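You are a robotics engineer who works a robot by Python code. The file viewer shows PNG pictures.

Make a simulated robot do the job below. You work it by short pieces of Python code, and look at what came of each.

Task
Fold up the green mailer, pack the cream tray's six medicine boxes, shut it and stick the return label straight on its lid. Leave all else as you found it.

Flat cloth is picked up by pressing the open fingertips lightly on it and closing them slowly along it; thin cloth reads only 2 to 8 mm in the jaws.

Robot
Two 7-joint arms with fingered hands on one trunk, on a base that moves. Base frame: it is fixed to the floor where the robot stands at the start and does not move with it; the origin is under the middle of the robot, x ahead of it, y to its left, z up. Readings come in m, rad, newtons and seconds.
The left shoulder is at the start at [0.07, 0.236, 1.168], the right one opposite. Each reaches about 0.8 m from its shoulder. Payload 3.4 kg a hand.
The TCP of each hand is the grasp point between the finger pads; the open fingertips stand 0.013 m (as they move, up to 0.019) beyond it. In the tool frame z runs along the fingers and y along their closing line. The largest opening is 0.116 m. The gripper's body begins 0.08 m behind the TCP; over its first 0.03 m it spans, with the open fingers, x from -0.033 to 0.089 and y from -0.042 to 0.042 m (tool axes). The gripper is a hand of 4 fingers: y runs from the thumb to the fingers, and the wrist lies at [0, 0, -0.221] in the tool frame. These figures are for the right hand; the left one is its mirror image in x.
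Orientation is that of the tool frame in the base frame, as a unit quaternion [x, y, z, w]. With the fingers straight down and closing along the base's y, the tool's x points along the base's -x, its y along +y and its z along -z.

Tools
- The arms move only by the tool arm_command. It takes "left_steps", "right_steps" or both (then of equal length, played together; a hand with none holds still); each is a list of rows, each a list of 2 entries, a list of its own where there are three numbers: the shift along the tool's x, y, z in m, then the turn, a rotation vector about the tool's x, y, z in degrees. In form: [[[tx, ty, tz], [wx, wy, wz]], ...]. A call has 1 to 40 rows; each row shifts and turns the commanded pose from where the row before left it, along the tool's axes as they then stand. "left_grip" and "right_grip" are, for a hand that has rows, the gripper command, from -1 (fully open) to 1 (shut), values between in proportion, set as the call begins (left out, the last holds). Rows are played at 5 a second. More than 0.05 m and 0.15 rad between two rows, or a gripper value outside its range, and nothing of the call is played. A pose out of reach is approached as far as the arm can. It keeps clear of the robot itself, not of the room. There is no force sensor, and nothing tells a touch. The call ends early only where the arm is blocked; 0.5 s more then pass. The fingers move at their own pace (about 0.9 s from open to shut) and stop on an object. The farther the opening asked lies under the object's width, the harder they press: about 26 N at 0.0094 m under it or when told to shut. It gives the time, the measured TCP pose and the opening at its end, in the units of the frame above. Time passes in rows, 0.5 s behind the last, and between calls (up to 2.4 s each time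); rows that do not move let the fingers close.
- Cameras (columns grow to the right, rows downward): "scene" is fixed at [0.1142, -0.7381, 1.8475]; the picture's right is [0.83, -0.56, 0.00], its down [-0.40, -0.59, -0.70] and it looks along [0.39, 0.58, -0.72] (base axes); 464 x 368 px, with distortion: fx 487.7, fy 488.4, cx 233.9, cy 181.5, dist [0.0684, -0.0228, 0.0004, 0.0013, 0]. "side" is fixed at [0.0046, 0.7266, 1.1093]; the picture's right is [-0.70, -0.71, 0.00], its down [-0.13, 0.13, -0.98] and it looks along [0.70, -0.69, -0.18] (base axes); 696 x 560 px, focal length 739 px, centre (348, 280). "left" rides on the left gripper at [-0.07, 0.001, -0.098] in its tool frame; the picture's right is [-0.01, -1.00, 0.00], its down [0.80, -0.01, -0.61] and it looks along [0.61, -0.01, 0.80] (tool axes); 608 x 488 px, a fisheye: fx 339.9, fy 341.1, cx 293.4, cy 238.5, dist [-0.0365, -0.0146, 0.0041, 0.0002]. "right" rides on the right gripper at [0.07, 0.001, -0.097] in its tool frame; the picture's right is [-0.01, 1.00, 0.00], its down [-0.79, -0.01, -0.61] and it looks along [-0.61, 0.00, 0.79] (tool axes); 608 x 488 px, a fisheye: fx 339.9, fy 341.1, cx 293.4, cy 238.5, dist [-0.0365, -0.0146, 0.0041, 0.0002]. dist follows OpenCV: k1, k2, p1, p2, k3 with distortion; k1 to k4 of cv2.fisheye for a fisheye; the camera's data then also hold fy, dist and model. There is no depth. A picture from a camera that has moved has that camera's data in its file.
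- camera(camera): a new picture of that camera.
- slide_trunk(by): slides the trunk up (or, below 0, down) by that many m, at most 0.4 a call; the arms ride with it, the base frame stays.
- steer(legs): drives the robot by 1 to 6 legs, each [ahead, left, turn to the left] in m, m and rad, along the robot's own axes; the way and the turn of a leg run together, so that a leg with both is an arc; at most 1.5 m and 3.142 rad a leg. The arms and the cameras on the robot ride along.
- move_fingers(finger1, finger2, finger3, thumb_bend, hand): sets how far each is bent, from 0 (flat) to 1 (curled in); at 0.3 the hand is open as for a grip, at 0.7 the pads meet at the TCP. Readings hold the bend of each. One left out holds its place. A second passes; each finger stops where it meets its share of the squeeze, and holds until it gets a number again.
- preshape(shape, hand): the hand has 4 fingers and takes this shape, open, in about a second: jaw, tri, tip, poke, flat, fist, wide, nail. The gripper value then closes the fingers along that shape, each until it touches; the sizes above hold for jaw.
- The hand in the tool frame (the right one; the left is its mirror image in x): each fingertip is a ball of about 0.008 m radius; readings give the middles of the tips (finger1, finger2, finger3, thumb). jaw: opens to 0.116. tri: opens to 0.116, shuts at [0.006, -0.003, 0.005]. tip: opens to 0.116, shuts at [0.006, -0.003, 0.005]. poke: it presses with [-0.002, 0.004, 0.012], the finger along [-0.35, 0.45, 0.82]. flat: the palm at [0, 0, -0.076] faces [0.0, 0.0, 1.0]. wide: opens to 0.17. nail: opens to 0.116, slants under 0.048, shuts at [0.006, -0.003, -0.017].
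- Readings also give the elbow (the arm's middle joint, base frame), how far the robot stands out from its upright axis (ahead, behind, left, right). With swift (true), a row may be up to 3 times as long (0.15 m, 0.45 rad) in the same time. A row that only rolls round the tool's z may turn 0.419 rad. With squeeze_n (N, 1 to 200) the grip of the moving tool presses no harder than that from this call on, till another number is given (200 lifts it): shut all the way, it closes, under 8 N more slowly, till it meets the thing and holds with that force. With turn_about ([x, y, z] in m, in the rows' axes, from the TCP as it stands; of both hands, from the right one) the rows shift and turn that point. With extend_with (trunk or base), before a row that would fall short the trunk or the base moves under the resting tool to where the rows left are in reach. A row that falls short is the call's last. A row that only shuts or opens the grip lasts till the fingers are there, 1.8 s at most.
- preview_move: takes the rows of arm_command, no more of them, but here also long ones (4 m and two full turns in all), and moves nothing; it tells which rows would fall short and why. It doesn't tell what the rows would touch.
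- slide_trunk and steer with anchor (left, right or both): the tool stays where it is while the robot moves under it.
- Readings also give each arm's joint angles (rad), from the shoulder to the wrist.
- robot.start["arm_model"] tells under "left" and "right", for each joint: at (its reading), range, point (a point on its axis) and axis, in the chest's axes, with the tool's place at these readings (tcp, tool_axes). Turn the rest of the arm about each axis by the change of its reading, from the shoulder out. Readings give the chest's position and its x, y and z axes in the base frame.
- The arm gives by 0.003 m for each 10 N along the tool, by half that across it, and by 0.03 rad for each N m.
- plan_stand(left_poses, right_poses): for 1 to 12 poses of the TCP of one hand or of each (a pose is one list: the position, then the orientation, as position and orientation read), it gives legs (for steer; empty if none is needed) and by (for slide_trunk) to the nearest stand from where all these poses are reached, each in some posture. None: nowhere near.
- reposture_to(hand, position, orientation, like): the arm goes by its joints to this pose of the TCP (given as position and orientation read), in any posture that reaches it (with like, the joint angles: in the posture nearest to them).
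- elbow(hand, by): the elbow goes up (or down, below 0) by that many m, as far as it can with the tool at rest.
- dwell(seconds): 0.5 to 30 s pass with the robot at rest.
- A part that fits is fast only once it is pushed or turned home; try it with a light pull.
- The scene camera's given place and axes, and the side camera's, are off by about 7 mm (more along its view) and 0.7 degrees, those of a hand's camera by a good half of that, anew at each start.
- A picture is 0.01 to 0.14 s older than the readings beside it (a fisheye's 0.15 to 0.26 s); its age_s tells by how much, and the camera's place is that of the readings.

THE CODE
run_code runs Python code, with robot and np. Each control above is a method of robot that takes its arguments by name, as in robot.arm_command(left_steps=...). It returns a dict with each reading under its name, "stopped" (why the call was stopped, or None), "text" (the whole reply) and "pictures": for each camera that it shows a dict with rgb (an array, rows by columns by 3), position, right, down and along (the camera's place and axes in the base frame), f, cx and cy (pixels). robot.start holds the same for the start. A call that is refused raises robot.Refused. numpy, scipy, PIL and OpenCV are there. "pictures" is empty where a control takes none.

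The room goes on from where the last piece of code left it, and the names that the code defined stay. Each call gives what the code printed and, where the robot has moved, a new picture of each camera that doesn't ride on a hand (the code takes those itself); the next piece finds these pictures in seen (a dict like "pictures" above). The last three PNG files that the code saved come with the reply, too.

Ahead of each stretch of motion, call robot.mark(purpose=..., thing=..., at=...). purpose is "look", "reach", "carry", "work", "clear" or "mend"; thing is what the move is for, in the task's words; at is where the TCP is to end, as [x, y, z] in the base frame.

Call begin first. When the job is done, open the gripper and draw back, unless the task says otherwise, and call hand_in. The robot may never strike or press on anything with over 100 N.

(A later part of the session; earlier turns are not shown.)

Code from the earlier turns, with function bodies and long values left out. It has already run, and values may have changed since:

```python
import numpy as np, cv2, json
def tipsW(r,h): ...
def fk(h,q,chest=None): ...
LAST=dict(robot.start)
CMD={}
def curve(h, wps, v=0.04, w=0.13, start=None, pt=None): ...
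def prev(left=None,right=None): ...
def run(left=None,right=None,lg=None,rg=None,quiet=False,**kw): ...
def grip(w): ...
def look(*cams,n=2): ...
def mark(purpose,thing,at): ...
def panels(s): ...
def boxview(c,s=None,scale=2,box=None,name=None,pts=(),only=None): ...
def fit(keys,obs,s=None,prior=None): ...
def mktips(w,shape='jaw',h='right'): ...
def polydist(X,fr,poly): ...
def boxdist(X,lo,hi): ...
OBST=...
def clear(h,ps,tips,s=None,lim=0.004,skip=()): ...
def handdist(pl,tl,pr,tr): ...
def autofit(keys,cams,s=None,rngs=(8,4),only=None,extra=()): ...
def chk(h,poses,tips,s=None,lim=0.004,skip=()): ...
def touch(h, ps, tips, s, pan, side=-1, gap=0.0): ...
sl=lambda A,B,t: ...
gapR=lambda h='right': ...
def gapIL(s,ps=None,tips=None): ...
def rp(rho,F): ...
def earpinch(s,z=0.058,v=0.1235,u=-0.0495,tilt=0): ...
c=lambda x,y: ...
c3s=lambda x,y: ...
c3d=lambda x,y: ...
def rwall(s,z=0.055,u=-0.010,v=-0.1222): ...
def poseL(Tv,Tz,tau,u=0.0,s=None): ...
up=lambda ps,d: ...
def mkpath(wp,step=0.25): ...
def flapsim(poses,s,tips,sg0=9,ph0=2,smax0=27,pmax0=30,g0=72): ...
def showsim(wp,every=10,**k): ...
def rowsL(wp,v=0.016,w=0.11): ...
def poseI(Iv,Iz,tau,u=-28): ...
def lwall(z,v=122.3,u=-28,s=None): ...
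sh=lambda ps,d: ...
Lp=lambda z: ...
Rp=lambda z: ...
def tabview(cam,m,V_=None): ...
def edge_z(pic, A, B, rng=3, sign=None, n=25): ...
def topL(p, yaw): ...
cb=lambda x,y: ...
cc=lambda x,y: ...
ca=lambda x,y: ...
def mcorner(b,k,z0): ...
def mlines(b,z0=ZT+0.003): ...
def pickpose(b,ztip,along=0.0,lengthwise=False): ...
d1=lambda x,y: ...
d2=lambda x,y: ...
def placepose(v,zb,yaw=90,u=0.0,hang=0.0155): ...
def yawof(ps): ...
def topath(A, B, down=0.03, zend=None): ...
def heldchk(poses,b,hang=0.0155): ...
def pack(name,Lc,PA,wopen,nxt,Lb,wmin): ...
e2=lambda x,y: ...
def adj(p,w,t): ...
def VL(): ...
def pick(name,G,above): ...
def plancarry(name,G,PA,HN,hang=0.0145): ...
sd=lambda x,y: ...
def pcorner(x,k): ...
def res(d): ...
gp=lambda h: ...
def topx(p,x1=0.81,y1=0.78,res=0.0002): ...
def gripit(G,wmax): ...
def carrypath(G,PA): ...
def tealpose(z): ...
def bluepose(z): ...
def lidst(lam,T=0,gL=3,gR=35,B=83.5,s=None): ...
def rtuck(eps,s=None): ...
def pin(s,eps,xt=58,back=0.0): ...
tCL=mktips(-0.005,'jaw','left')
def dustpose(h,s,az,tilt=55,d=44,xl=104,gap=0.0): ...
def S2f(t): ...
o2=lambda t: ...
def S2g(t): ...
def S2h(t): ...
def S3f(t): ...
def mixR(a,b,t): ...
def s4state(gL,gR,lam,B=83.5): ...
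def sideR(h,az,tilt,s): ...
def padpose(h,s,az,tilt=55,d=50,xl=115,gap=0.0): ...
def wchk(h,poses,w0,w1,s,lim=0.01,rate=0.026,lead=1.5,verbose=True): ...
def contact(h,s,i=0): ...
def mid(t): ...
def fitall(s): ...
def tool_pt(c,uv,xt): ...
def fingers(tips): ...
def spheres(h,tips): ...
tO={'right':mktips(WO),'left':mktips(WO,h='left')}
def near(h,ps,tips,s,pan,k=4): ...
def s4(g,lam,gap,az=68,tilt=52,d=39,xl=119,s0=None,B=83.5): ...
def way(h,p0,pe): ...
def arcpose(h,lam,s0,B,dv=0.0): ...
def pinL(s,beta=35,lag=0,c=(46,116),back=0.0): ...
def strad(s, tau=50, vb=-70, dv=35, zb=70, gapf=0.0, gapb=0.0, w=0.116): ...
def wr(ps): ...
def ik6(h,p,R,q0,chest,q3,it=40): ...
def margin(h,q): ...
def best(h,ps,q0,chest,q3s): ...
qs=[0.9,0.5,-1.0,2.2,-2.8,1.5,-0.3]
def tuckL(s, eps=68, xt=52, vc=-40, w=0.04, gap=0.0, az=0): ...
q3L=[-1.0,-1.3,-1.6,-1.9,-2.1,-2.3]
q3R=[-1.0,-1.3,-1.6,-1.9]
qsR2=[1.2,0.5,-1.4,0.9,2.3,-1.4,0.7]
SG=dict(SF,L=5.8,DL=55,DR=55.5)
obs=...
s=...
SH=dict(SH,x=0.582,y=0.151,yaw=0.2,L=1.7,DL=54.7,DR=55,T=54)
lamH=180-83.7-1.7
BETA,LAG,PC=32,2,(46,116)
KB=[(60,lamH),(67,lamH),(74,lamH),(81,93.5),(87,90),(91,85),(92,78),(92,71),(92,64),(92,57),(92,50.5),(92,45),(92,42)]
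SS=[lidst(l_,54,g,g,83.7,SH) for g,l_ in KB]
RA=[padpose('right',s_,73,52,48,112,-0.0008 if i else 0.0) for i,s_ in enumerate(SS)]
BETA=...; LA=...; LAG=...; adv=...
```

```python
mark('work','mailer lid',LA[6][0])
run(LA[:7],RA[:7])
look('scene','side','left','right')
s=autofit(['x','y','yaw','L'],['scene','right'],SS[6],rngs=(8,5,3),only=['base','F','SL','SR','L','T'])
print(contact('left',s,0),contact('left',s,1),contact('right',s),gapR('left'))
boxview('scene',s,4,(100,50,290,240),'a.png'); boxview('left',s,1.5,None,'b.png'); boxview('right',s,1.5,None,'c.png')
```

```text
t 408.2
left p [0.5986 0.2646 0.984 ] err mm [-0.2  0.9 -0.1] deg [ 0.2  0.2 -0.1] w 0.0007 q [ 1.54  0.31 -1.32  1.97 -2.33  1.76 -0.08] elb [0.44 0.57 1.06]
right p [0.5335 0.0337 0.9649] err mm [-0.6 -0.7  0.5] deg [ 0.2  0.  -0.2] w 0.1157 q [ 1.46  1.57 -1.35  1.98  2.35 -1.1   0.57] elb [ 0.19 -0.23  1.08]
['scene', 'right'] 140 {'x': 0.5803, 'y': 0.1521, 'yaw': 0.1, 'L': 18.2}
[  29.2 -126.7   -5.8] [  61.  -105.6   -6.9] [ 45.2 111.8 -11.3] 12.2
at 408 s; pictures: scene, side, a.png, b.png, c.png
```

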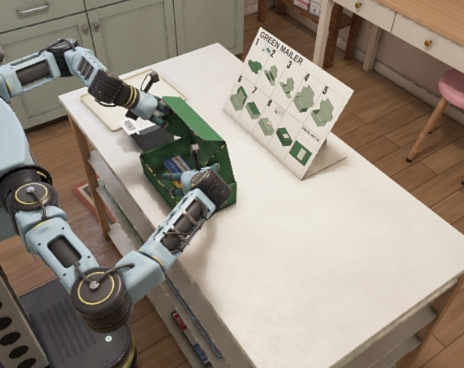

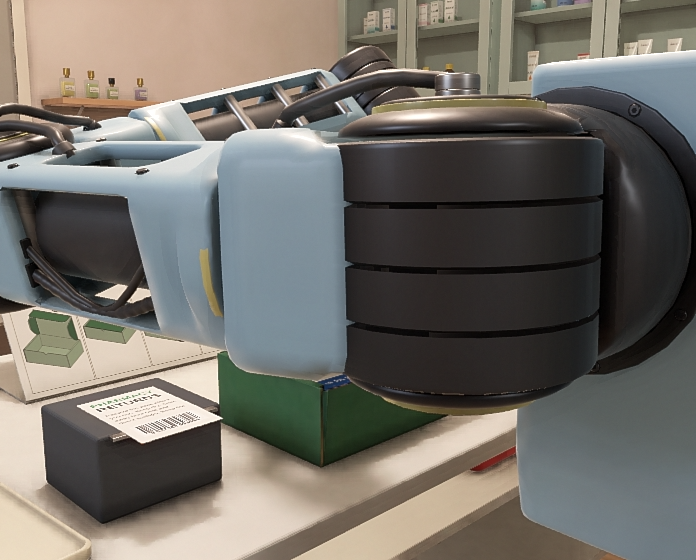

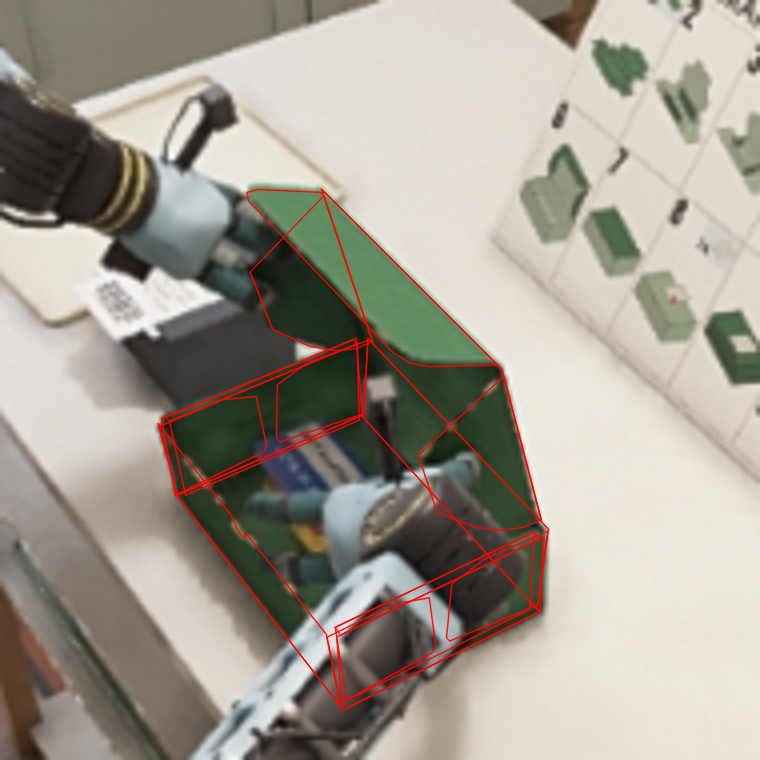

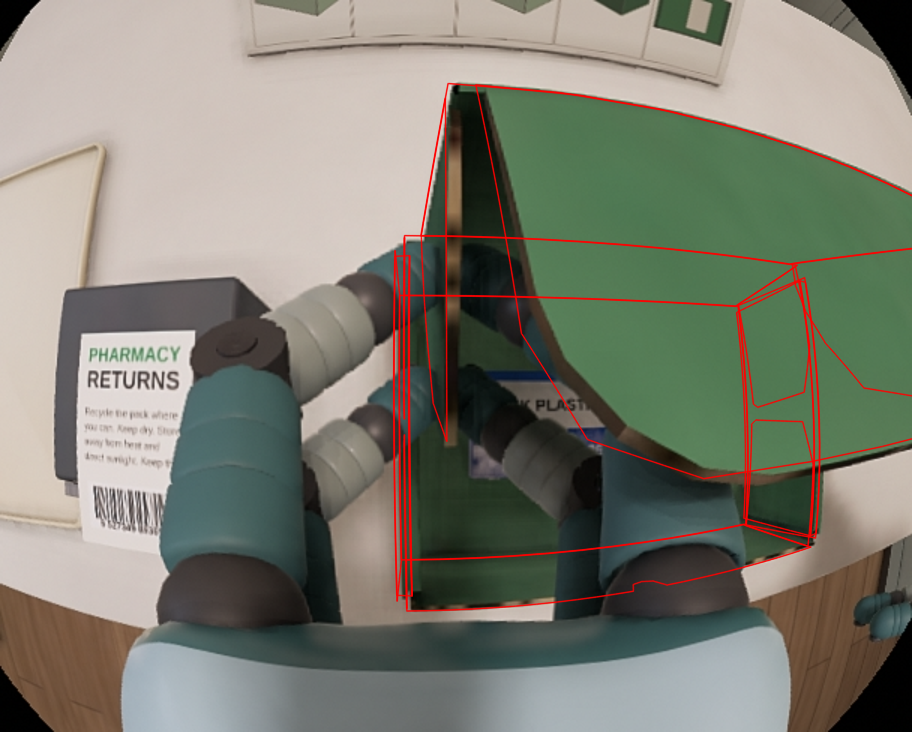

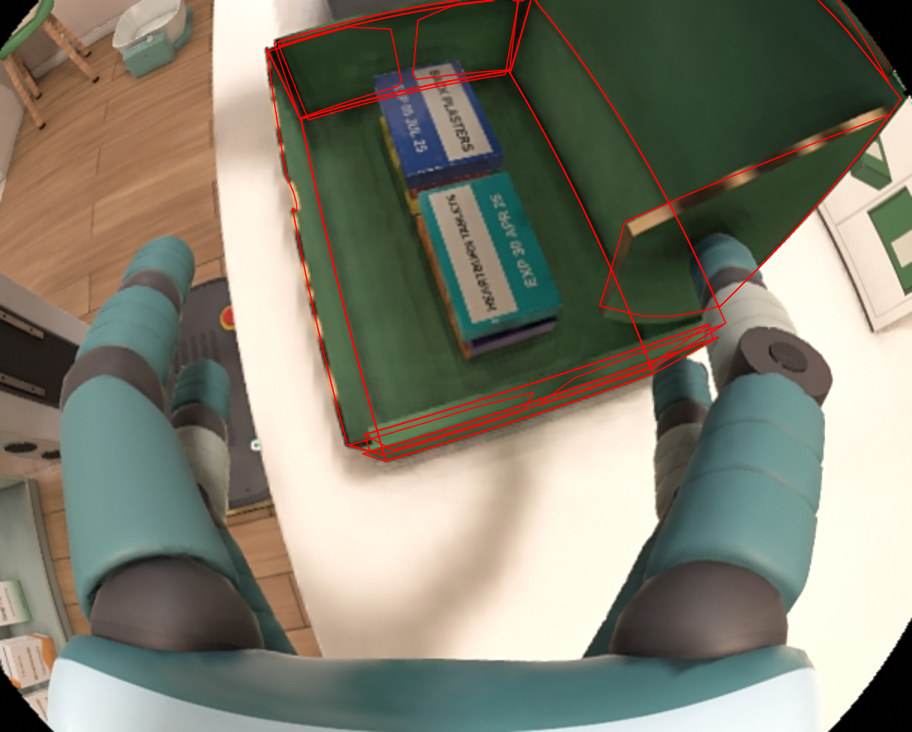

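```python
RA2=[padpose('right',s_,73,52,48,112,-0.002) for s_ in SS[7:]]
mark('work','mailer lid',LA[-1][0])
run(LA[7:],RA2)
look('scene','side','left','right')
s=autofit(['x','y','yaw','L','B'],['scene','right'],SS[-1],rngs=(8,5,3),only=['base','F','SL','SR','L','T'])
print(contact('left',s,0),contact('left',s,1),contact('right',s),gapR('left'))
boxview('scene',s,4,(100,50,290,240),'a.png'); boxview('left',s,1.5,None,'b.png'); boxview('right',s,1.5,None,'c.png')
```

```text
t 410.0
left p [0.5479 0.2634 0.9209] err mm [-1.7 -0.1 -0. ] deg [ 0.2 -0.2  0. ] w 0.001 q [ 1.82  0.05 -2.13  2.21 -2.85  1.91  0.72] elb [0.43 0.5  1.12]
right p [0.4893 0.0356 0.9035] err mm [ 0.2  0.2 -0.5] deg [0.2 0.2 0.1] w 0.1156 q [ 1.36  1.73 -1.47  2.15  2.35 -0.95  0.41] elb [ 0.15 -0.23  1.07]
['scene', 'right'] 91 {'x': 0.581, 'y': 0.1504, 'yaw': 0.4, 'L': 51.7, 'B': 86.7}
[  27.4 -124.4   -6.4] [  59.2 -103.3   -7.6] [ 45.6 108.   -5.4] 12.2
at 410 s; pictures: scene, side, a.png, b.png, c.png
```

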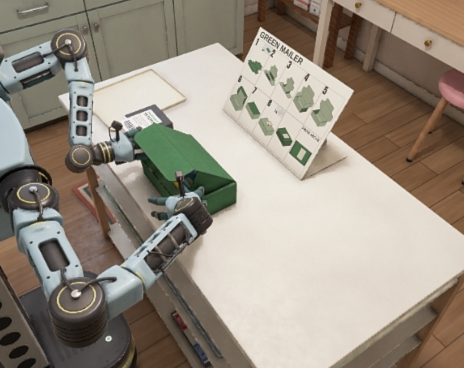

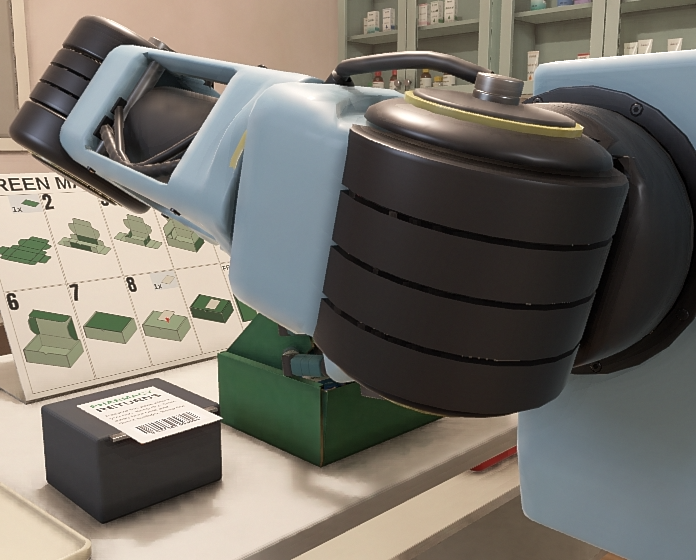

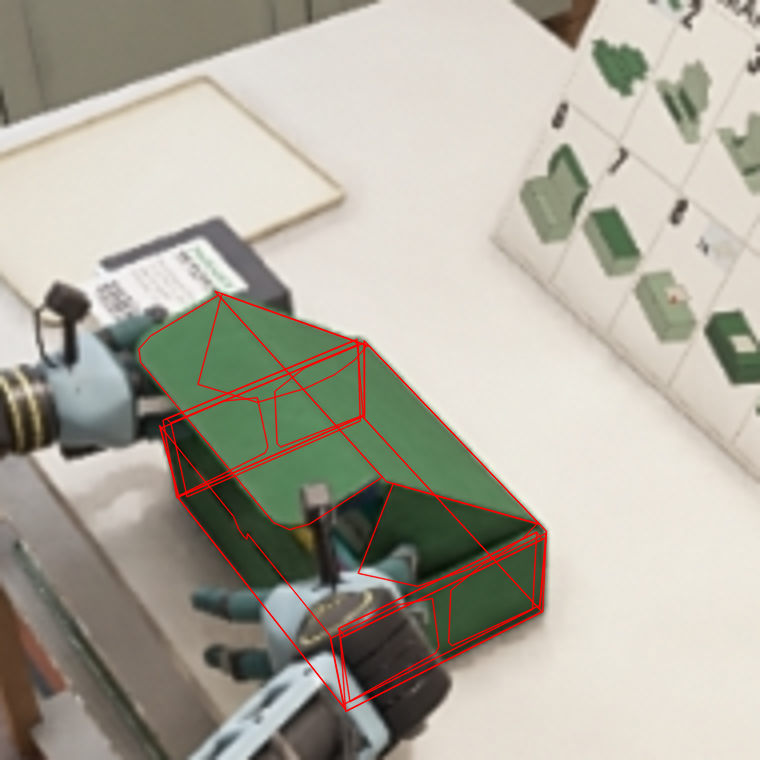

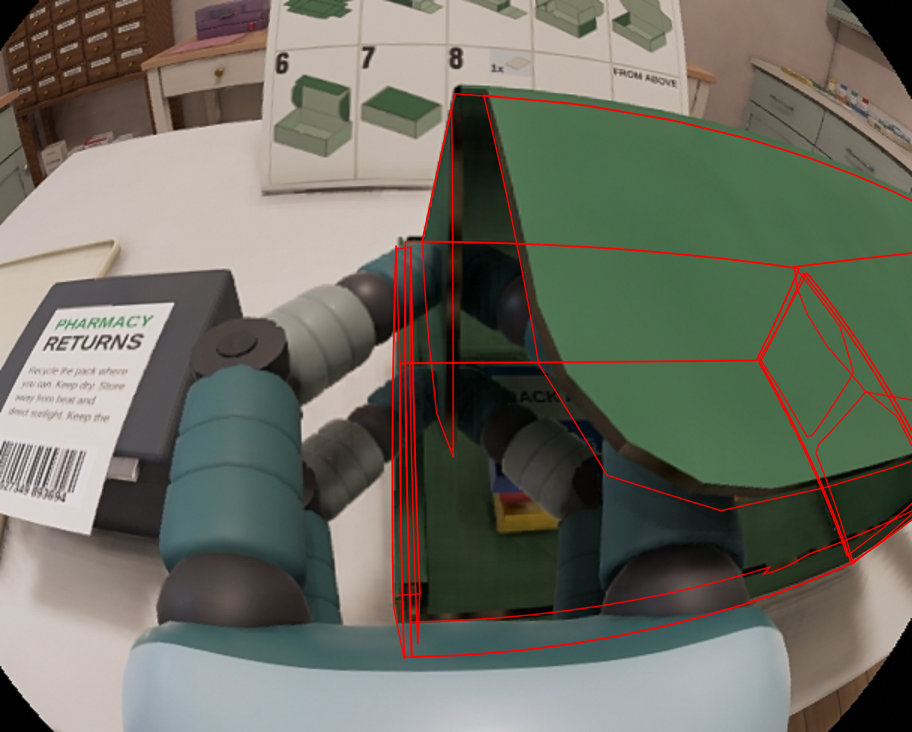

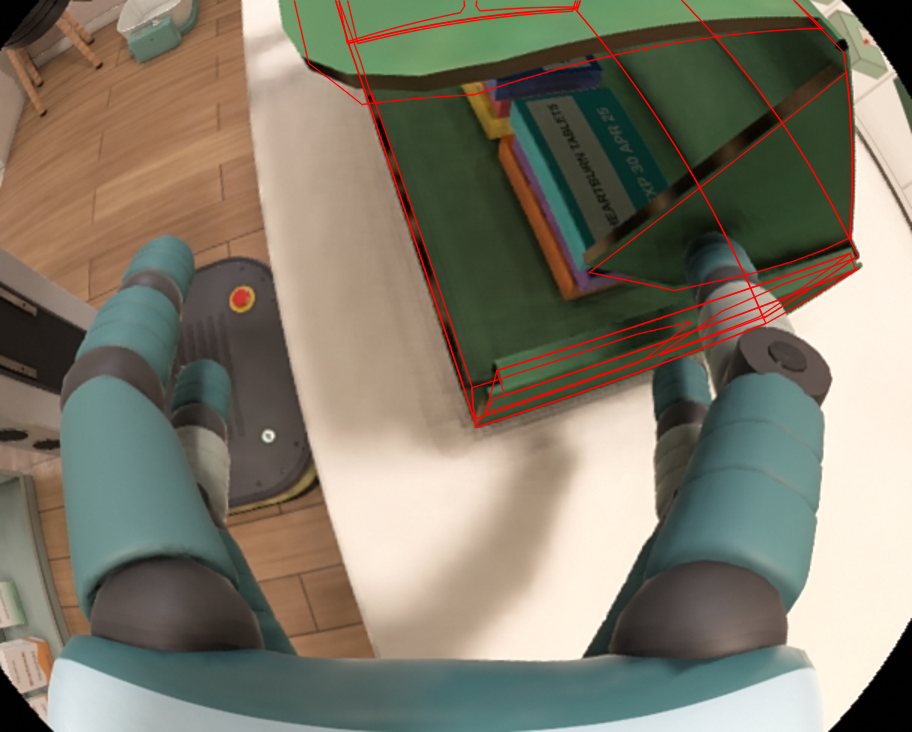

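```python
obs=[('left','L',(159.5,114),np.array([458,90])/1.5),('right','L',(159.5,-114),np.array([843,45])/1.5),('right','DR',(70,129),np.array([590,256])/1.5),('right','F',(79,-122),np.array([473,388])/1.5)]
s=autofit(['x','y','yaw','L','B','T','DR','F'],['scene','right','left'],dict(s,T=53,B=85,L=52.5,DR=93),rngs=(6,4,3),only=['base','F','SL','SR','L','T','DR'],extra=obs*3)
s_=autofit(['x','y','yaw'],['side'],s,rngs=(5,3),only=['base','SL'])
SI=s; lamI=180-SI['B']-SI['L']; print(lamI)
boxview('side',s,4,(190,290,420,480),'a.png'); boxview('left',s,1.5,None,'b.png'); boxview('right',s,1.5,None,'c.png')
```

```text
['scene', 'right', 'left'] 160 {'x': 0.5813, 'y': 0.1504, 'yaw': 0.4, 'L': 50.8, 'B': 87.2, 'T': 40.3, 'DR': 95.0, 'F': 249.4}
['side'] 18 {'x': 0.5812, 'y': 0.1534, 'yaw': 0.5}
41.94394497737799
at 410 s; pictures: a.png, b.png, c.png
```

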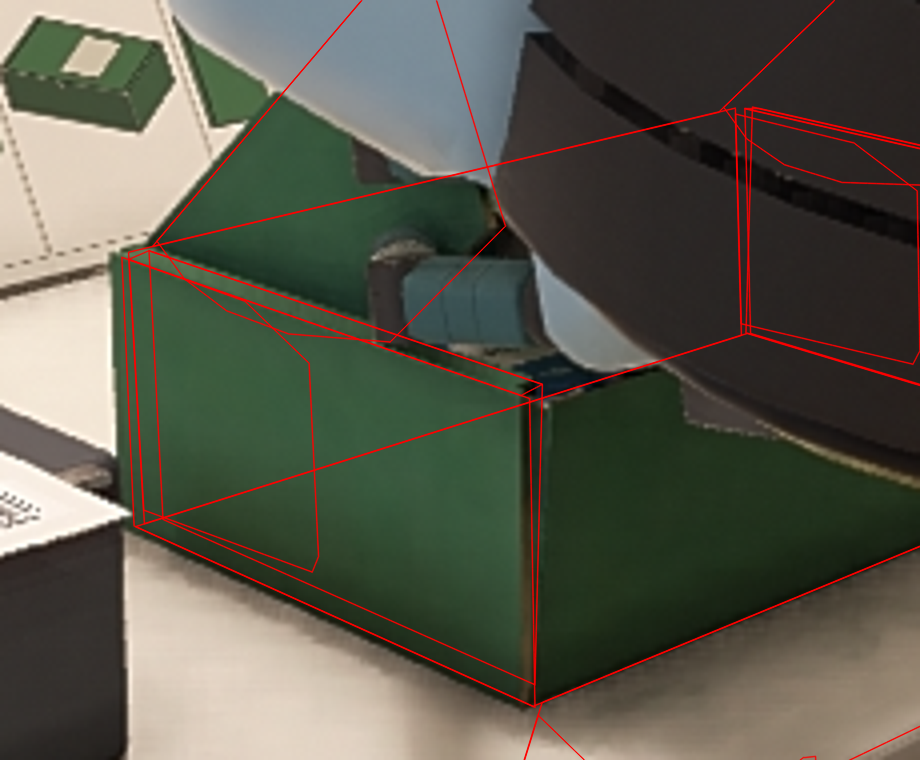

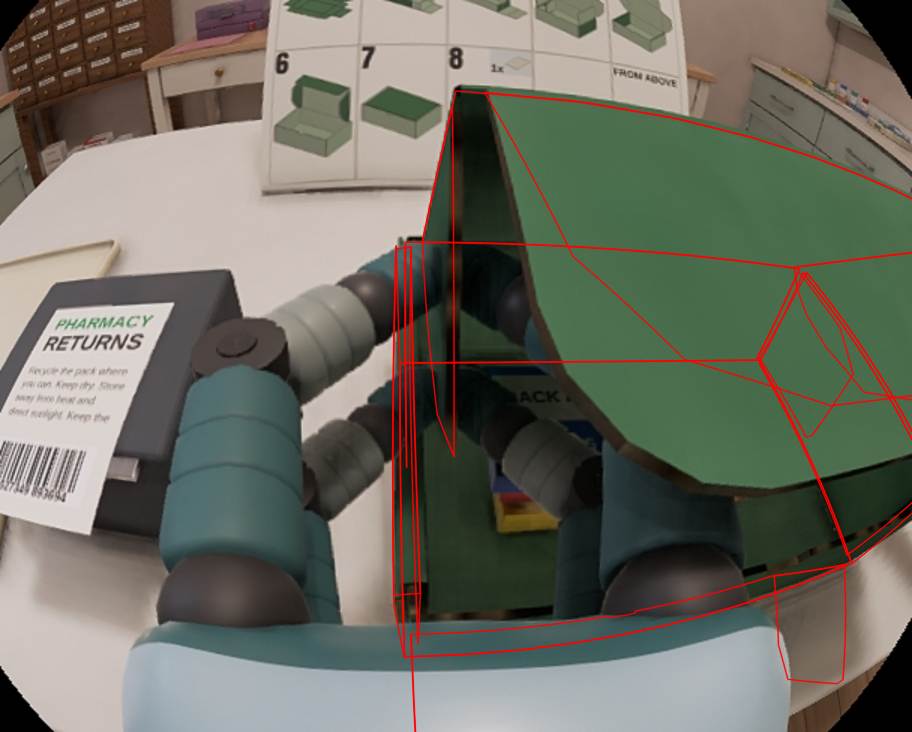

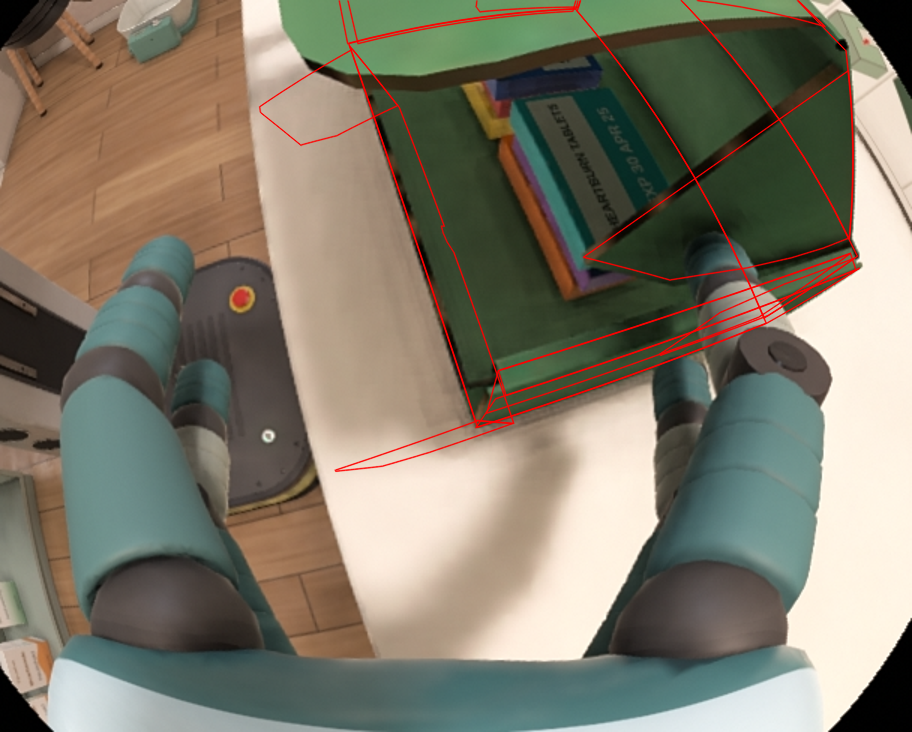

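```python
SI=dict(SI,x=0.5813,y=0.151,yaw=0.35,F=86,B=86.8,L=180-86.8-42.3,T=52.5,DL=91,DR=88)
def st(lam,T=52.5,B=None,s0=None,g=87): 
    s0=s0 or SI; return lidst(lam,T,g,g,s0['B'] if B is None else B,s0)
def strad2(s,tau=48,vb=0,dv=35,zb=68,gapf=0.0,gapb=0.0):
    g=gapb
    for it in range(5):
        ps,xl=strad(s,tau,vb,dv,zb,gapf,g)
        C,Rr,N=spheres('right',tO['right']); polys,FR=panels(s); sel=np.array([n[:2] in ('f1','f2') for n in N])
        d=(polydist(ps[0]+C[sel]@ps[1].T,FR['B'],polys['B'])-Rr[sel]).min(); g+=gapb-d
    return ps,xl
chest=(np.array(LAST['chest position']),np.array(LAST['chest axes']).T)
for vb,dv in ((-30,35),(0,35),(0,20)):
    print('vb',vb,dv)
    for lam in (42.3,36,29,21,10,0):
        s_=st(lam); r,xl=strad2(s_,48,vb,dv); b_=best('right',r,qsR2,chest,q3R)
        print(' ',lam,round(xl),wr(r),b_[0],np.round(b_[2],2),near('right',r,tO['right'],s_,'L',3),near('right',r,tO['right'],s_,'B',2))
for vc,az in ((0,0),(0,15),(-15,20)):
    for lam,T in ((30,52.5),(30,80),(29,100),(21,100)):
        s_=st(lam,T); l=tuckL(s_,66,52,vc,az=az); b_=best('left',l,qs,chest,q3L)
        print(vc,az,lam,T,wr(l),b_[0],np.round(b_[2],2),clear('left',l,mktips(0.05,h='left'),s_,0.012),handdist(l,mktips(0.05,h='left'),strad2(s_,48,vc,35)[0],tO['right']))
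```

```text
vb -30 35
  42.3 113 [ 0.724 -0.014  1.054] 0.29 [ 1.56  0.46 -1.6   0.7   2.51 -1.72  0.92] [('f3_tip', 0.0), ('f3_nail', 1.0), ('f2_dist', 2.1)] [('f2_tip', -0.0), ('f2_dist', 1.0)]
  36 113 [ 0.705 -0.015  1.057] 0.38 [ 1.56  0.58 -1.6   0.92  2.49 -1.59  0.91] [('f3_tip', -0.0), ('f3_nail', 1.1), ('f2_dist', 1.2)] [('f2_tip', -0.0), ('f2_dist', 0.6)]
  29 114 [ 0.683 -0.015  1.059] 0.47 [ 1.4   0.67 -1.3   1.11  2.24 -1.54  0.96] [('f3_tip', 0.0), ('f2_dist', 0.2), ('f3_nail', 1.2)] [('f2_tip', -0.0), ('f2_dist', 0.1)]
  21 113 [ 0.659 -0.016  1.058] 0.6 [ 1.38  0.77 -1.3   1.28  2.21 -1.41  0.93] [('f2_dist', -0.0), ('f3_tip', -0.0), ('f3_nail', 1.3)] [('f2_dist', -0.0), ('f2_tip', 1.0)]
  10 112 [ 0.628 -0.017  1.051] 0.71 [ 1.34  0.88 -1.3   1.47  2.15 -1.24  0.86] [('f2_dist', -0.0), ('f3_tip', -0.0), ('f2_mid', 0.8)] [('f2_dist', -0.0), ('f2_mid', 0.8)]
  0 111 [ 0.602 -0.018  1.04 ] 0.81 [ 1.08  0.91 -1.    1.61  1.94 -1.2   0.85] [('f2_mid', -0.0), ('f3_tip', -0.0), ('f2_dist', 0.1)] [('f2_mid', -0.0), ('f2_dist', 0.1)]
vb 0 35
  42.3 113 [0.724 0.016 1.054] 0.34 [ 1.56  0.43 -1.6   0.73  2.52 -1.67  0.96] [('f3_tip', -0.0), ('f3_nail', 1.0), ('f2_dist', 2.1)] [('f2_tip', 0.0), ('f2_dist', 1.0)]
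  36 113 [0.705 0.015 1.057] 0.4 [ 1.42  0.53 -1.3   0.94  2.25 -1.61  1.03] [('f3_tip', 0.0), ('f3_nail', 1.1), ('f2_dist', 1.2)] [('f2_tip', 0.0), ('f2_dist', 0.6)]
  29 114 [0.683 0.015 1.059] 0.51 [ 1.4   0.63 -1.3   1.13  2.23 -1.49  1.01] [('f3_tip', -0.0), ('f2_dist', 0.2), ('f3_nail', 1.2)] [('f2_tip', 0.0), ('f2_dist', 0.1)]
  21 113 [0.659 0.014 1.058] 0.64 [ 1.38  0.72 -1.3   1.3   2.18 -1.36  0.98] [('f2_dist', -0.0), ('f3_tip', -0.0), ('f3_nail', 1.3)] [('f2_dist', -0.0), ('f2_tip', 1.0)]
  10 112 [0.628 0.013 1.051] 0.75 [ 1.34  0.83 -1.3   1.49  2.11 -1.2   0.92] [('f2_dist', -0.0), ('f3_tip', 0.0), ('f2_mid', 0.8)] [('f2_dist', -0.0), ('f2_mid', 0.8)]
  0 111 [0.602 0.012 1.04 ] 0.83 [ 1.08  0.85 -1.    1.63  1.87 -1.17  0.92] [('f2_mid', -0.0), ('f3_tip', -0.0), ('f2_dist', 0.1)] [('f2_mid', -0.0), ('f2_dist', 0.1)]
vb 0 20
  42.3 117 [0.736 0.006 1.043] 0.19 [ 1.53  0.33 -1.6   0.52  2.56 -1.81  0.81] [('f3_tip', 0.0), ('f3_nail', 1.0), ('f2_dist', 2.9)] [('f2_tip', 0.0), ('f2_dist', 1.4)]
  36 117 [0.718 0.006 1.048] 0.32 [ 1.54  0.48 -1.6   0.79  2.54 -1.66  0.81] [('f3_tip', 0.0), ('f3_nail', 1.1), ('f2_dist', 2.1)] [('f2_tip', 0.0), ('f2_dist', 1.0)]
  29 117 [0.698 0.006 1.051] 0.41 [ 1.4   0.58 -1.3   1.    2.28 -1.6   0.87] [('f3_tip', -0.0), ('f2_dist', 1.2), ('f3_nail', 1.2)] [('f2_tip', 0.0), ('f2_dist', 0.5)]
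  21 118 [0.674 0.005 1.052] 0.54 [ 1.38  0.68 -1.3   1.19  2.24 -1.47  0.84] [('f3_tip', 0.0), ('f2_dist', 0.1), ('f3_nail', 1.3)] [('f2_dist', -0.0), ('f2_tip', 0.0)]
  10 117 [0.643 0.005 1.048] 0.68 [ 1.35  0.79 -1.3   1.39  2.18 -1.3   0.77] [('f2_dist', -0.0), ('f3_tip', -0.0), ('f2_mid', 1.1)] [('f2_dist', -0.0), ('f2_mid', 1.1)]
  0 116 [0.617 0.004 1.04 ] 0.74 [ 1.31  0.88 -1.3   1.54  2.12 -1.15  0.71] [('f2_dist', -0.0), ('f3_tip', -0.0), ('f2_mid', 0.3)] [('f2_dist', -0.0), ('f2_mid', 0.3)]
0 0 30 52.5 [0.368 0.15  1.144] 0.28 [ 1.97 -0.13 -1.6   1.71 -1.59  1.55  0.28] {'T': ('f1_nail', -2.4)} (78, 'f1_nail', 'f3_nail')
0 0 30 80 [0.379 0.15  1.122] 0.28 [ 1.86 -0.12 -1.6   1.7  -1.7   1.58  0.26] {'T': ('f1_nail', -2.1)} (69, 'f1_tip', 'f3_nail')
0 0 29 100 [0.393 0.15  1.107] 0.28 [ 1.78 -0.12 -1.6   1.67 -1.78  1.59  0.23] {'T': ('f1_nail', -1.8)} (59, 'f1_dist', 'f3_nail')
0 0 21 100 [0.39  0.15  1.084] 0.28 [ 1.68 -0.12 -1.6   1.69 -1.87  1.62  0.25] {'F': ('th_tip', -0.9), 'T': ('f1_nail', -1.1)} (56, 'cam', 'f3_prox')
0 15 30 52.5 [0.372 0.178 1.144] 0.38 [ 1.97 -0.02 -1.6   1.82 -1.62  1.44  0.04] {'T': ('f1_tip', -3.3)} (69, 'f1_nail', 'f3_nail')
0 15 30 80 [0.383 0.178 1.122] 0.38 [ 1.85 -0.02 -1.6   1.81 -1.72  1.47  0.03] {'T': ('f1_tip', -6.5)} (60, 'f1_dist', 'f3_nail')
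0 15 29 100 [0.396 0.178 1.107] 0.39 [ 1.78 -0.01 -1.6   1.78 -1.79  1.49 -0.  ] {'F': ('f2_nail', 10.7), 'T': ('f1_tip', -8.1)} (49, 'f1_dist', 'f3_nail')
0 15 21 100 [0.393 0.178 1.084] 0.38 [ 1.68 -0.02 -1.6   1.8  -1.89  1.51  0.01] {'F': ('th_tip', -1.2), 'T': ('f1_tip', -8.4)} (47, 'f1_mid', 'f3_nail')
-15 20 30 52.5 [0.374 0.172 1.144] 0.36 [ 1.96 -0.04 -1.6   1.79 -1.62  1.41 -0.05] {'T': ('f1_tip', -4.3)} (66, 'f1_nail', 'f3_nail')
-15 20 30 80 [0.385 0.172 1.122] 0.36 [ 1.85 -0.04 -1.6   1.78 -1.72  1.44 -0.06] {'T': ('f1_tip', -8.6)} (57, 'f1_dist', 'f3_nail')
-15 20 29 100 [0.399 0.172 1.107] 0.37 [ 1.78 -0.03 -1.6   1.75 -1.79  1.45 -0.09] {'F': ('f2_nail', 7.9), 'T': ('f1_dist', -8.4)} (45, 'f1_mid', 'f3_nail')
-15 20 21 100 [0.396 0.172 1.084] 0.37 [ 1.68 -0.04 -1.6   1.77 -1.89  1.47 -0.08] {'F': ('th_nail', -1.1), 'L': ('f1_prox', 8.4), 'T': ('f1_dist', -9.4)} (42, 'f1_mid', 'f3_nail')
at 410 s; pictures: none, as the robot has not moved
```

```python
VB,DV=-5,38
sA=dict(SI)
r0=CMD['right']; rp,_=strad2(sA,48,VB,DV,68,0.016,0.016); rc,_=strad2(sA,48,VB,DV,68,0.0,0.005)
def minclear(h,poses,tips,s,skip=()):
    C,Rr,N=spheres(h,tips); polys,FR=panels(s); out=[]
    for ps in poses:
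        X=ps[0]+C@ps[1].T
        d=min([(polydist(X,FR[k],polys[k])-Rr).min() for k in ('F','B','L','DL','DR','T','SL','SR','IL','IR') if k not in skip]+[(boxdist(X,lo,hi)-Rr).min() for lo,hi in OBST.values()])
        out.append(round(float(d)*1000,1))
    return out
W=[(r0[0]+[0.006,-0.030,0.020],sl(r0[1],rp[1],0.06)),(np.array([0.545,-0.022,0.975]),sl(r0[1],rp[1],0.40)),(np.array([0.622,0.055,0.985]),sl(r0[1],rp[1],0.80)),(rp[0]+[0.004,-0.012,0.010],rp[1]),rc]
r3=curve('right',W,v=0.04,w=0.13)
print(np.round(rp[0],3),np.round(rc[0],3),len(r3),minclear('right',r3,tO['right'],sA))
print([handdist(CMD['left'],tCL,p,tO['right'])[0] for p in r3[::3]])
prev(None,r3)
```

```text
[0.666 0.173 0.924] [0.651 0.174 0.922] 11 [25.1, 28.1, 29.9, 33.8, 23.6, 14.9, 24.4, 28.8, 24.5, 19.9, 0.0]
[177, 207, 153, 95]
every row is in reach
at 410 s; pictures: scene, side
```

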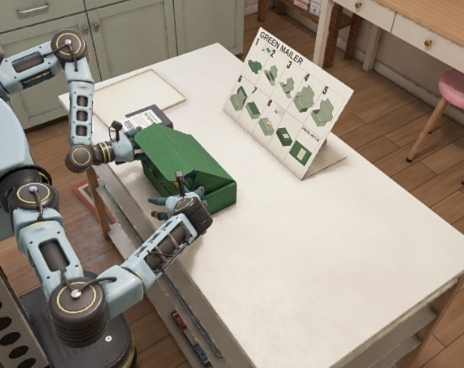

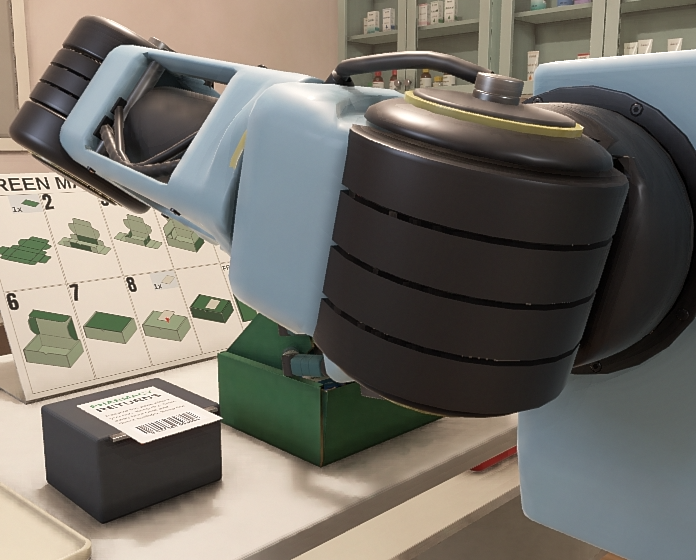

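```python
r3=r3[:-1]+[strad2(sA,48,VB,DV,68,0.005,0.008)[0],strad2(sA,48,VB,DV,68,-0.0005,0.005)[0]]
mark('reach','mailer lid',r3[-1][0])
run(None,r3)
look('scene','side','left','right')
s=autofit(['x','y','yaw','L'],['scene','right','left'],SI,rngs=(6,4,3),only=['base','F','SL','SR','L','T','B'])
def loc(h,s,pan,i): O,R=panels(s)[1][pan]; return np.round((tipsW(LAST,h)[i]-O)@R*1000,1)
print(180-s['B']-s['L'],loc('right',s,'L',2),loc('right',s,'B',1),np.round(np.array(LAST['right_fingertips'])*1000,1).tolist())
boxview('scene',s,4,(100,50,290,240),'a.png'); boxview('left',s,1.5,None,'b.png'); boxview('right',s,1.5,None,'c.png')
```

```text
t 413.1
right p [0.6508 0.1738 0.9236] err mm [0.1 0.  1.5] deg [-0.2  0.1  0.1] w 0.1157 q [ 1.51  0.46 -1.44  0.79  2.37 -1.67  1.01] elb [ 0.42 -0.05  1.05]
['scene', 'right', 'left'] 128 {'x': 0.5821, 'y': 0.1508, 'yaw': 0.7, 'L': 51.1}
42.1005131059408 [110.2  33.6  -9.5] [ 69.   -5.8 -13.9] [[19.3, 66.2, 5.3], [-19.1, 66.8, 4.8], [-19.1, -66.1, 5.5], [18.6, -65.8, 4.9]]
at 413 s; pictures: scene, side, a.png, b.png, c.png
```

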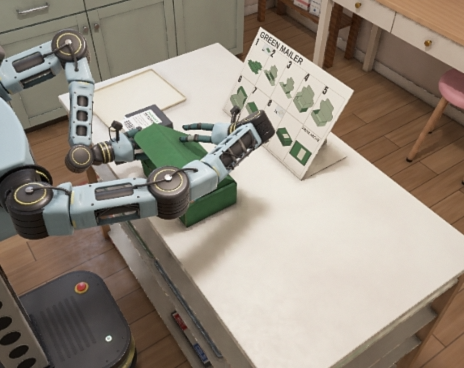

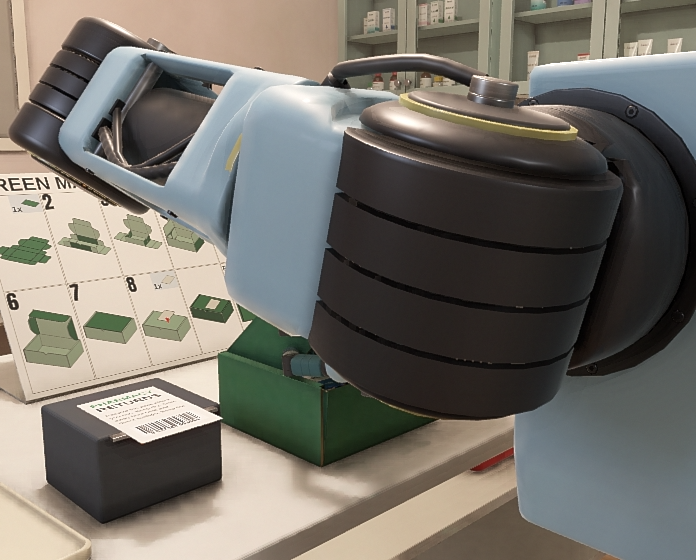

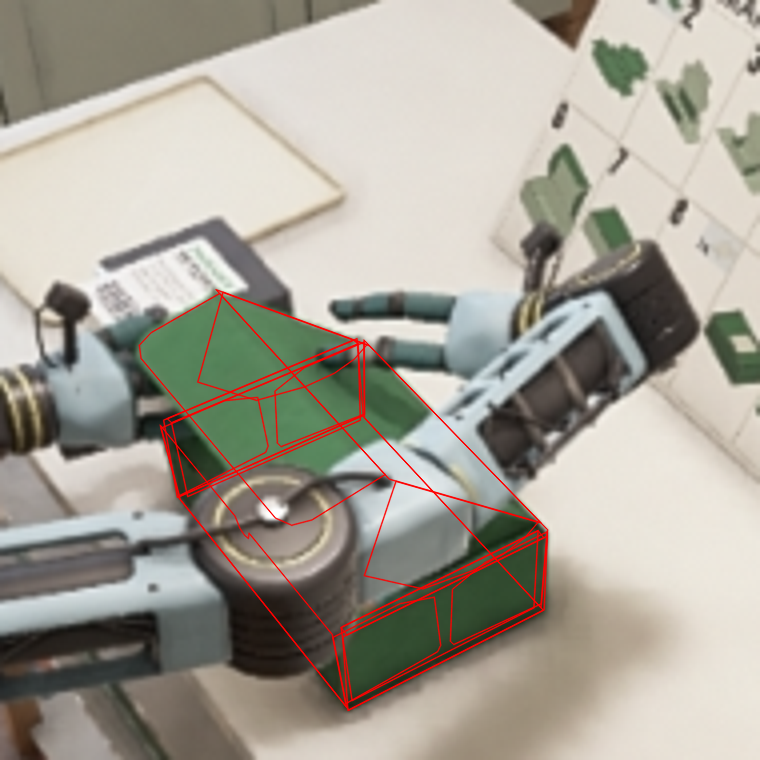

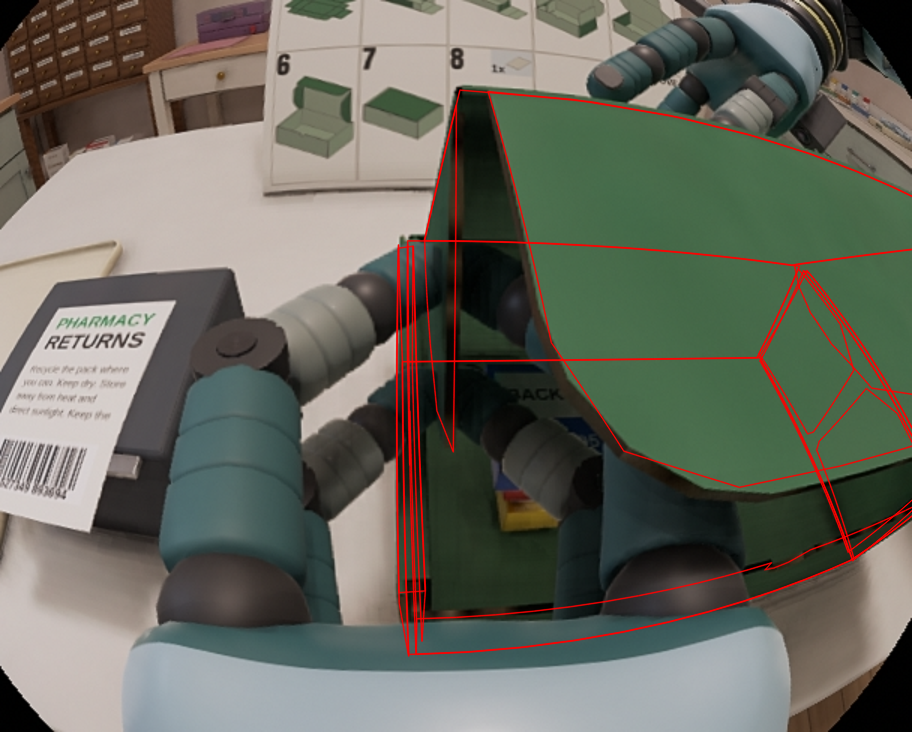

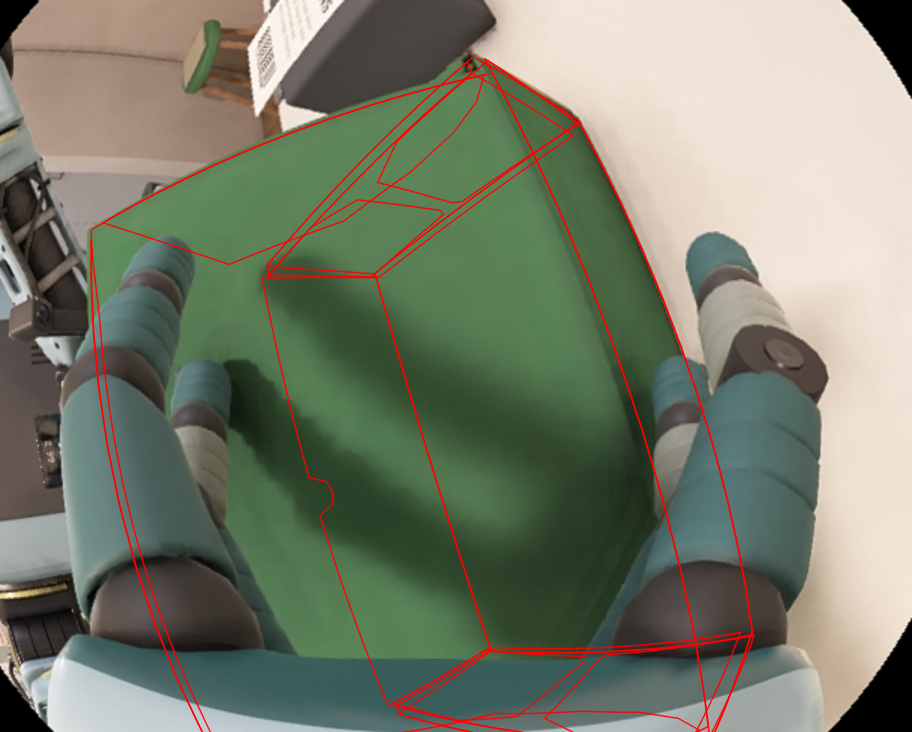

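```python
SI=dict(SI,x=0.5818,y=0.1509,yaw=0.55)
l0=CMD['left']; WT=0.05; tT=mktips(WT,h='left'); t14=mktips(0.014,h='left')
VT=0
def tuckpose(s,eps=66,xt=45,gap=0.0): return touch('left',tuckL(s,eps,xt,VT,WT),tT,s,'T',gap=gap)
s31=st(31); tp0=tuckpose(s31,66,45,0.006)
zb=l0[1][:,2]
e1=(l0[0]-zb*0.014+[0,0,0.001],sl(l0[1],tp0[1],0.01)); e2=(l0[0]-zb*0.030+[0,0.004,0.003],sl(l0[1],tp0[1],0.03)); e3=(l0[0]-zb*0.040+[0,0.028,0.008],sl(l0[1],tp0[1],0.09)); e4=(np.array([0.507,0.322,0.955]),sl(l0[1],tp0[1],0.21))
ex=[l0,l0,e1,e2,e3,e4]
s42=st(42.3,g=89)
print(minclear('left',ex,t14,s42)); chk('left',ex,t14,s42,0.006)
W=[(np.array([0.495,0.315,0.995]),sl(l0[1],tp0[1],0.45)),(np.array([0.478,0.235,0.995]),sl(l0[1],tp0[1],0.78)),(tp0[0]+[-0.006,0.012,0.022],sl(l0[1],tp0[1],0.97)),tp0]
l4=curve('left',W,v=0.04,w=0.13,start=e4)
lams=np.interp(np.arange(len(l4)),[0,3,len(l4)],[38.5,31,31])
r4=[strad2(st(l_),48,VB,DV,68,-0.0025,np.interp(l_,[31,42],[0.001,0.005]))[0] for l_ in lams]
rx=[strad2(st(42.3),48,VB,DV,68,g_,0.005)[0] for g_ in (-0.002,-0.003,-0.003,-0.003,-0.003,-0.004)]
print(len(l4),np.round(tp0[0],3),[minclear('left',[p],tT,st(l_))[0] for p,l_ in zip(l4,lams)],minclear('left',l4,tT,s42))
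print([handdist(a,tT,b_,tO['right'])[0] for a,b_ in zip(l4,r4)])
prev(ex+l4,rx+r4)
```

```text
[2.8, 2.8, 3.5, 3.5, -0.8, 13.5]
left 0 {'DL': ('f2_tip', 2.8)}
left 1 {'DL': ('f2_tip', 2.8)}
left 2 {'DL': ('f2_tip', 3.5)}
left 3 {'DL': ('f3_tip', 3.8), 'T': ('th_prox', 3.5)}
left 4 {'T': ('th_prox', -0.8)}
8 [0.463 0.15  0.956] [11.5, 20.4, 17.8, 26.6, 30.7, 32.3, 29.8, 6.0] [11.2, 13.8, 4.0, -1.3, 2.5, 11.5, 2.6, -7.3]
[107, 108, 100, 89, 82, 85, 90, 75]
left hand would fall short: row 6 (row 6: joint 4 at its end (1 is at the shoulder); short by 0.007 m and 0.017 rad; another posture of the arm reaches the last pose; with extend_with the robot looks for a place from which the rows are in reach)
at 413 s; pictures: scene, side
```

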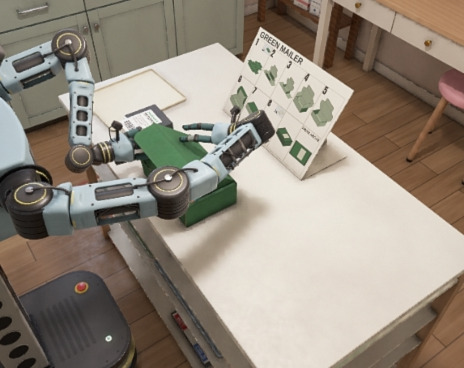

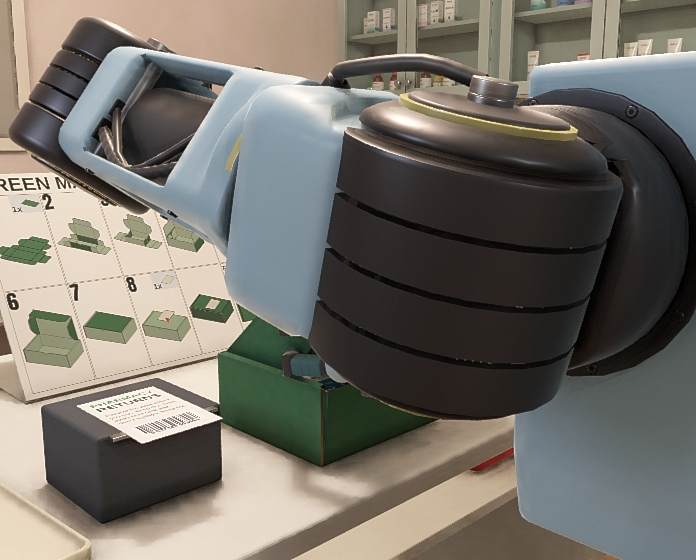

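```python
SHL=fk('left',LAST['left_joint angles'],chest)[2][1][0]; print(np.round(SHL,3))
def wd(ps): return round(float(np.linalg.norm(ps[0]-0.221*ps[1][:,2]-SHL)),3)
e1=(l0[0]-zb*0.013+[0,0,0.0],l0[1]); e2=(l0[0]-zb*0.029+[0,0.003,-0.001],l0[1]); e3=(l0[0]-zb*0.032+[0,0.030,-0.001],sl(l0[1],tp0[1],0.02)); e4=(np.array([0.532,0.319,0.936]),sl(l0[1],tp0[1],0.12))
ex=[l0,l0,e1,e2,e3,e4]
print(minclear('left',ex,t14,s42),[wd(p) for p in ex]); chk('left',ex,t14,s42,0.006)
W=[(np.array([0.553,0.325,0.972]),sl(l0[1],tp0[1],0.32)),(np.array([0.535,0.285,1.008]),sl(l0[1],tp0[1],0.55)),(np.array([0.490,0.205,1.000]),sl(l0[1],tp0[1],0.83)),(tp0[0]+[-0.003,0.010,0.018],sl(l0[1],tp0[1],0.98)),tp0]
l4=curve('left',W,v=0.04,w=0.13,start=e4)
lams=np.interp(np.arange(len(l4)),[0,3,len(l4)],[38.5,31,31])
r4=[strad2(st(l_),48,VB,DV,68,-0.0025,np.interp(l_,[31,42],[0.001,0.005]))[0] for l_ in lams]
print(len(l4),[minclear('left',[p],tT,st(l_))[0] for p,l_ in zip(l4,lams)],[wd(p) for p in l4])
print([handdist(a,tT,b_,tO['right'])[0] for a,b_ in zip(l4,r4)])
prev(ex+l4,rx+r4)
```

```text
[0.167 0.513 1.07 ]
[2.8, 2.8, 3.4, 5.4, 5.5, 11.4] [0.314, 0.314, 0.306, 0.295, 0.271, 0.252]
left 0 {'DL': ('f2_tip', 2.8)}
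left 1 {'DL': ('f2_tip', 2.8)}
left 2 {'DL': ('f2_tip', 3.4)}
left 3 {'DL': ('th_tip', 5.4)}
left 4 {'DL': ('f3_dist', 5.5)}
8 [5.7, 6.5, 12.2, 22.4, 28.1, 31.6, 28.9, 6.0] [0.255, 0.267, 0.296, 0.327, 0.357, 0.387, 0.408, 0.428]
[78, 76, 70, 65, 69, 70, 86, 75]
every row is in reach
at 413 s; pictures: scene, side
```

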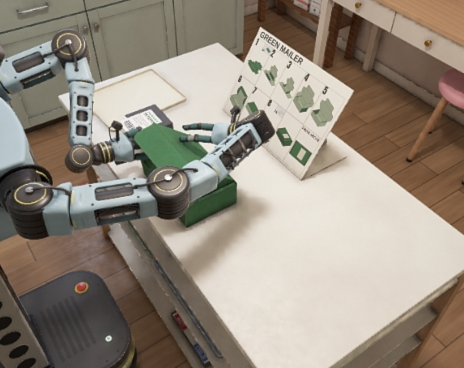

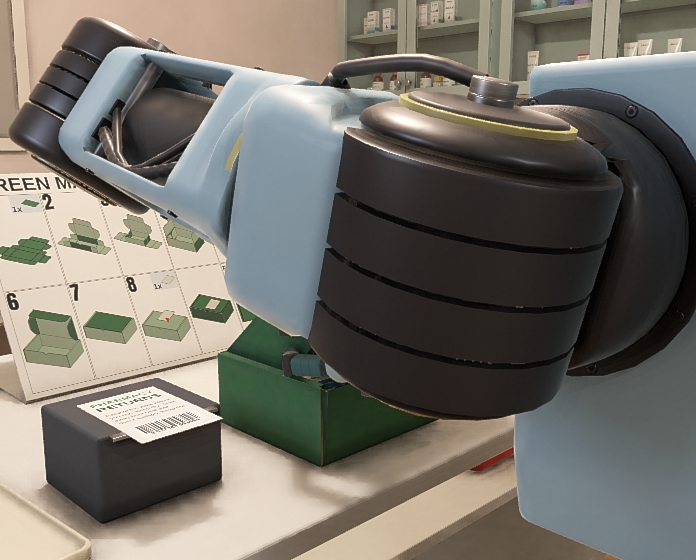

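```python
e1=(l0[0]-zb*0.016,l0[1]); e2=(l0[0]-zb*0.033+[0,0.002,-0.001],l0[1]); e3=(l0[0]-zb*0.035+[0,0.028,-0.001],sl(l0[1],tp0[1],0.02))
ex=[l0,l0,e1,e2,e3,e4]
if prev(ex+l4,rx+r4):
    mark('clear','mailer left dust flap',e4[0])
    run(ex,rx,lg=grip(0.014))
    look('scene','side','left','right')
    s=autofit(['x','y','yaw','L','B'],['scene','right','left'],dict(SI,DL=87),rngs=(6,4,3),only=['base','F','SL','SR','L','T','B'])
    print(180-s['B']-s['L'],loc('right',s,'L',2),loc('right',s,'B',1),np.round(np.array(LAST['right_fingertips'])*1000,1).tolist())
    boxview('scene',s,4,(100,50,290,240),'a.png'); boxview('left',s,1.5,None,'b.png'); boxview('right',s,1.5,None,'c.png')
```

```text
every row is in reach
t 414.9
left p [0.5319 0.3187 0.9356] err mm [-0.1 -0.3 -0.4] deg [ 0.1 -0.1  0.1] w 0.0155 q [ 2.17  0.11 -2.22  2.45 -2.57  1.73  0.95] elb [0.4  0.52 1.21]
right p [0.6504 0.1735 0.9209] err mm [ 0.8 -0.5 -0.3] deg [ 0.   0.6 -0.1] w 0.1157 q [ 1.5   0.47 -1.44  0.8   2.35 -1.66  1.  ] elb [ 0.42 -0.05  1.05]
['scene', 'right', 'left'] 137 {'x': 0.5826, 'y': 0.1518, 'yaw': 1.1, 'L': 51.1, 'B': 86.1}
42.866020669291515 [110.9  31.3  -5.1] [ 67.1  -7.8 -13.3] [[19.3, 66.2, 5.3], [-19.1, 66.8, 4.8], [-18.8, -67.3, 4.0], [18.6, -65.8, 4.9]]
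at 415 s; pictures: scene, side, a.png, b.png, c.png
```

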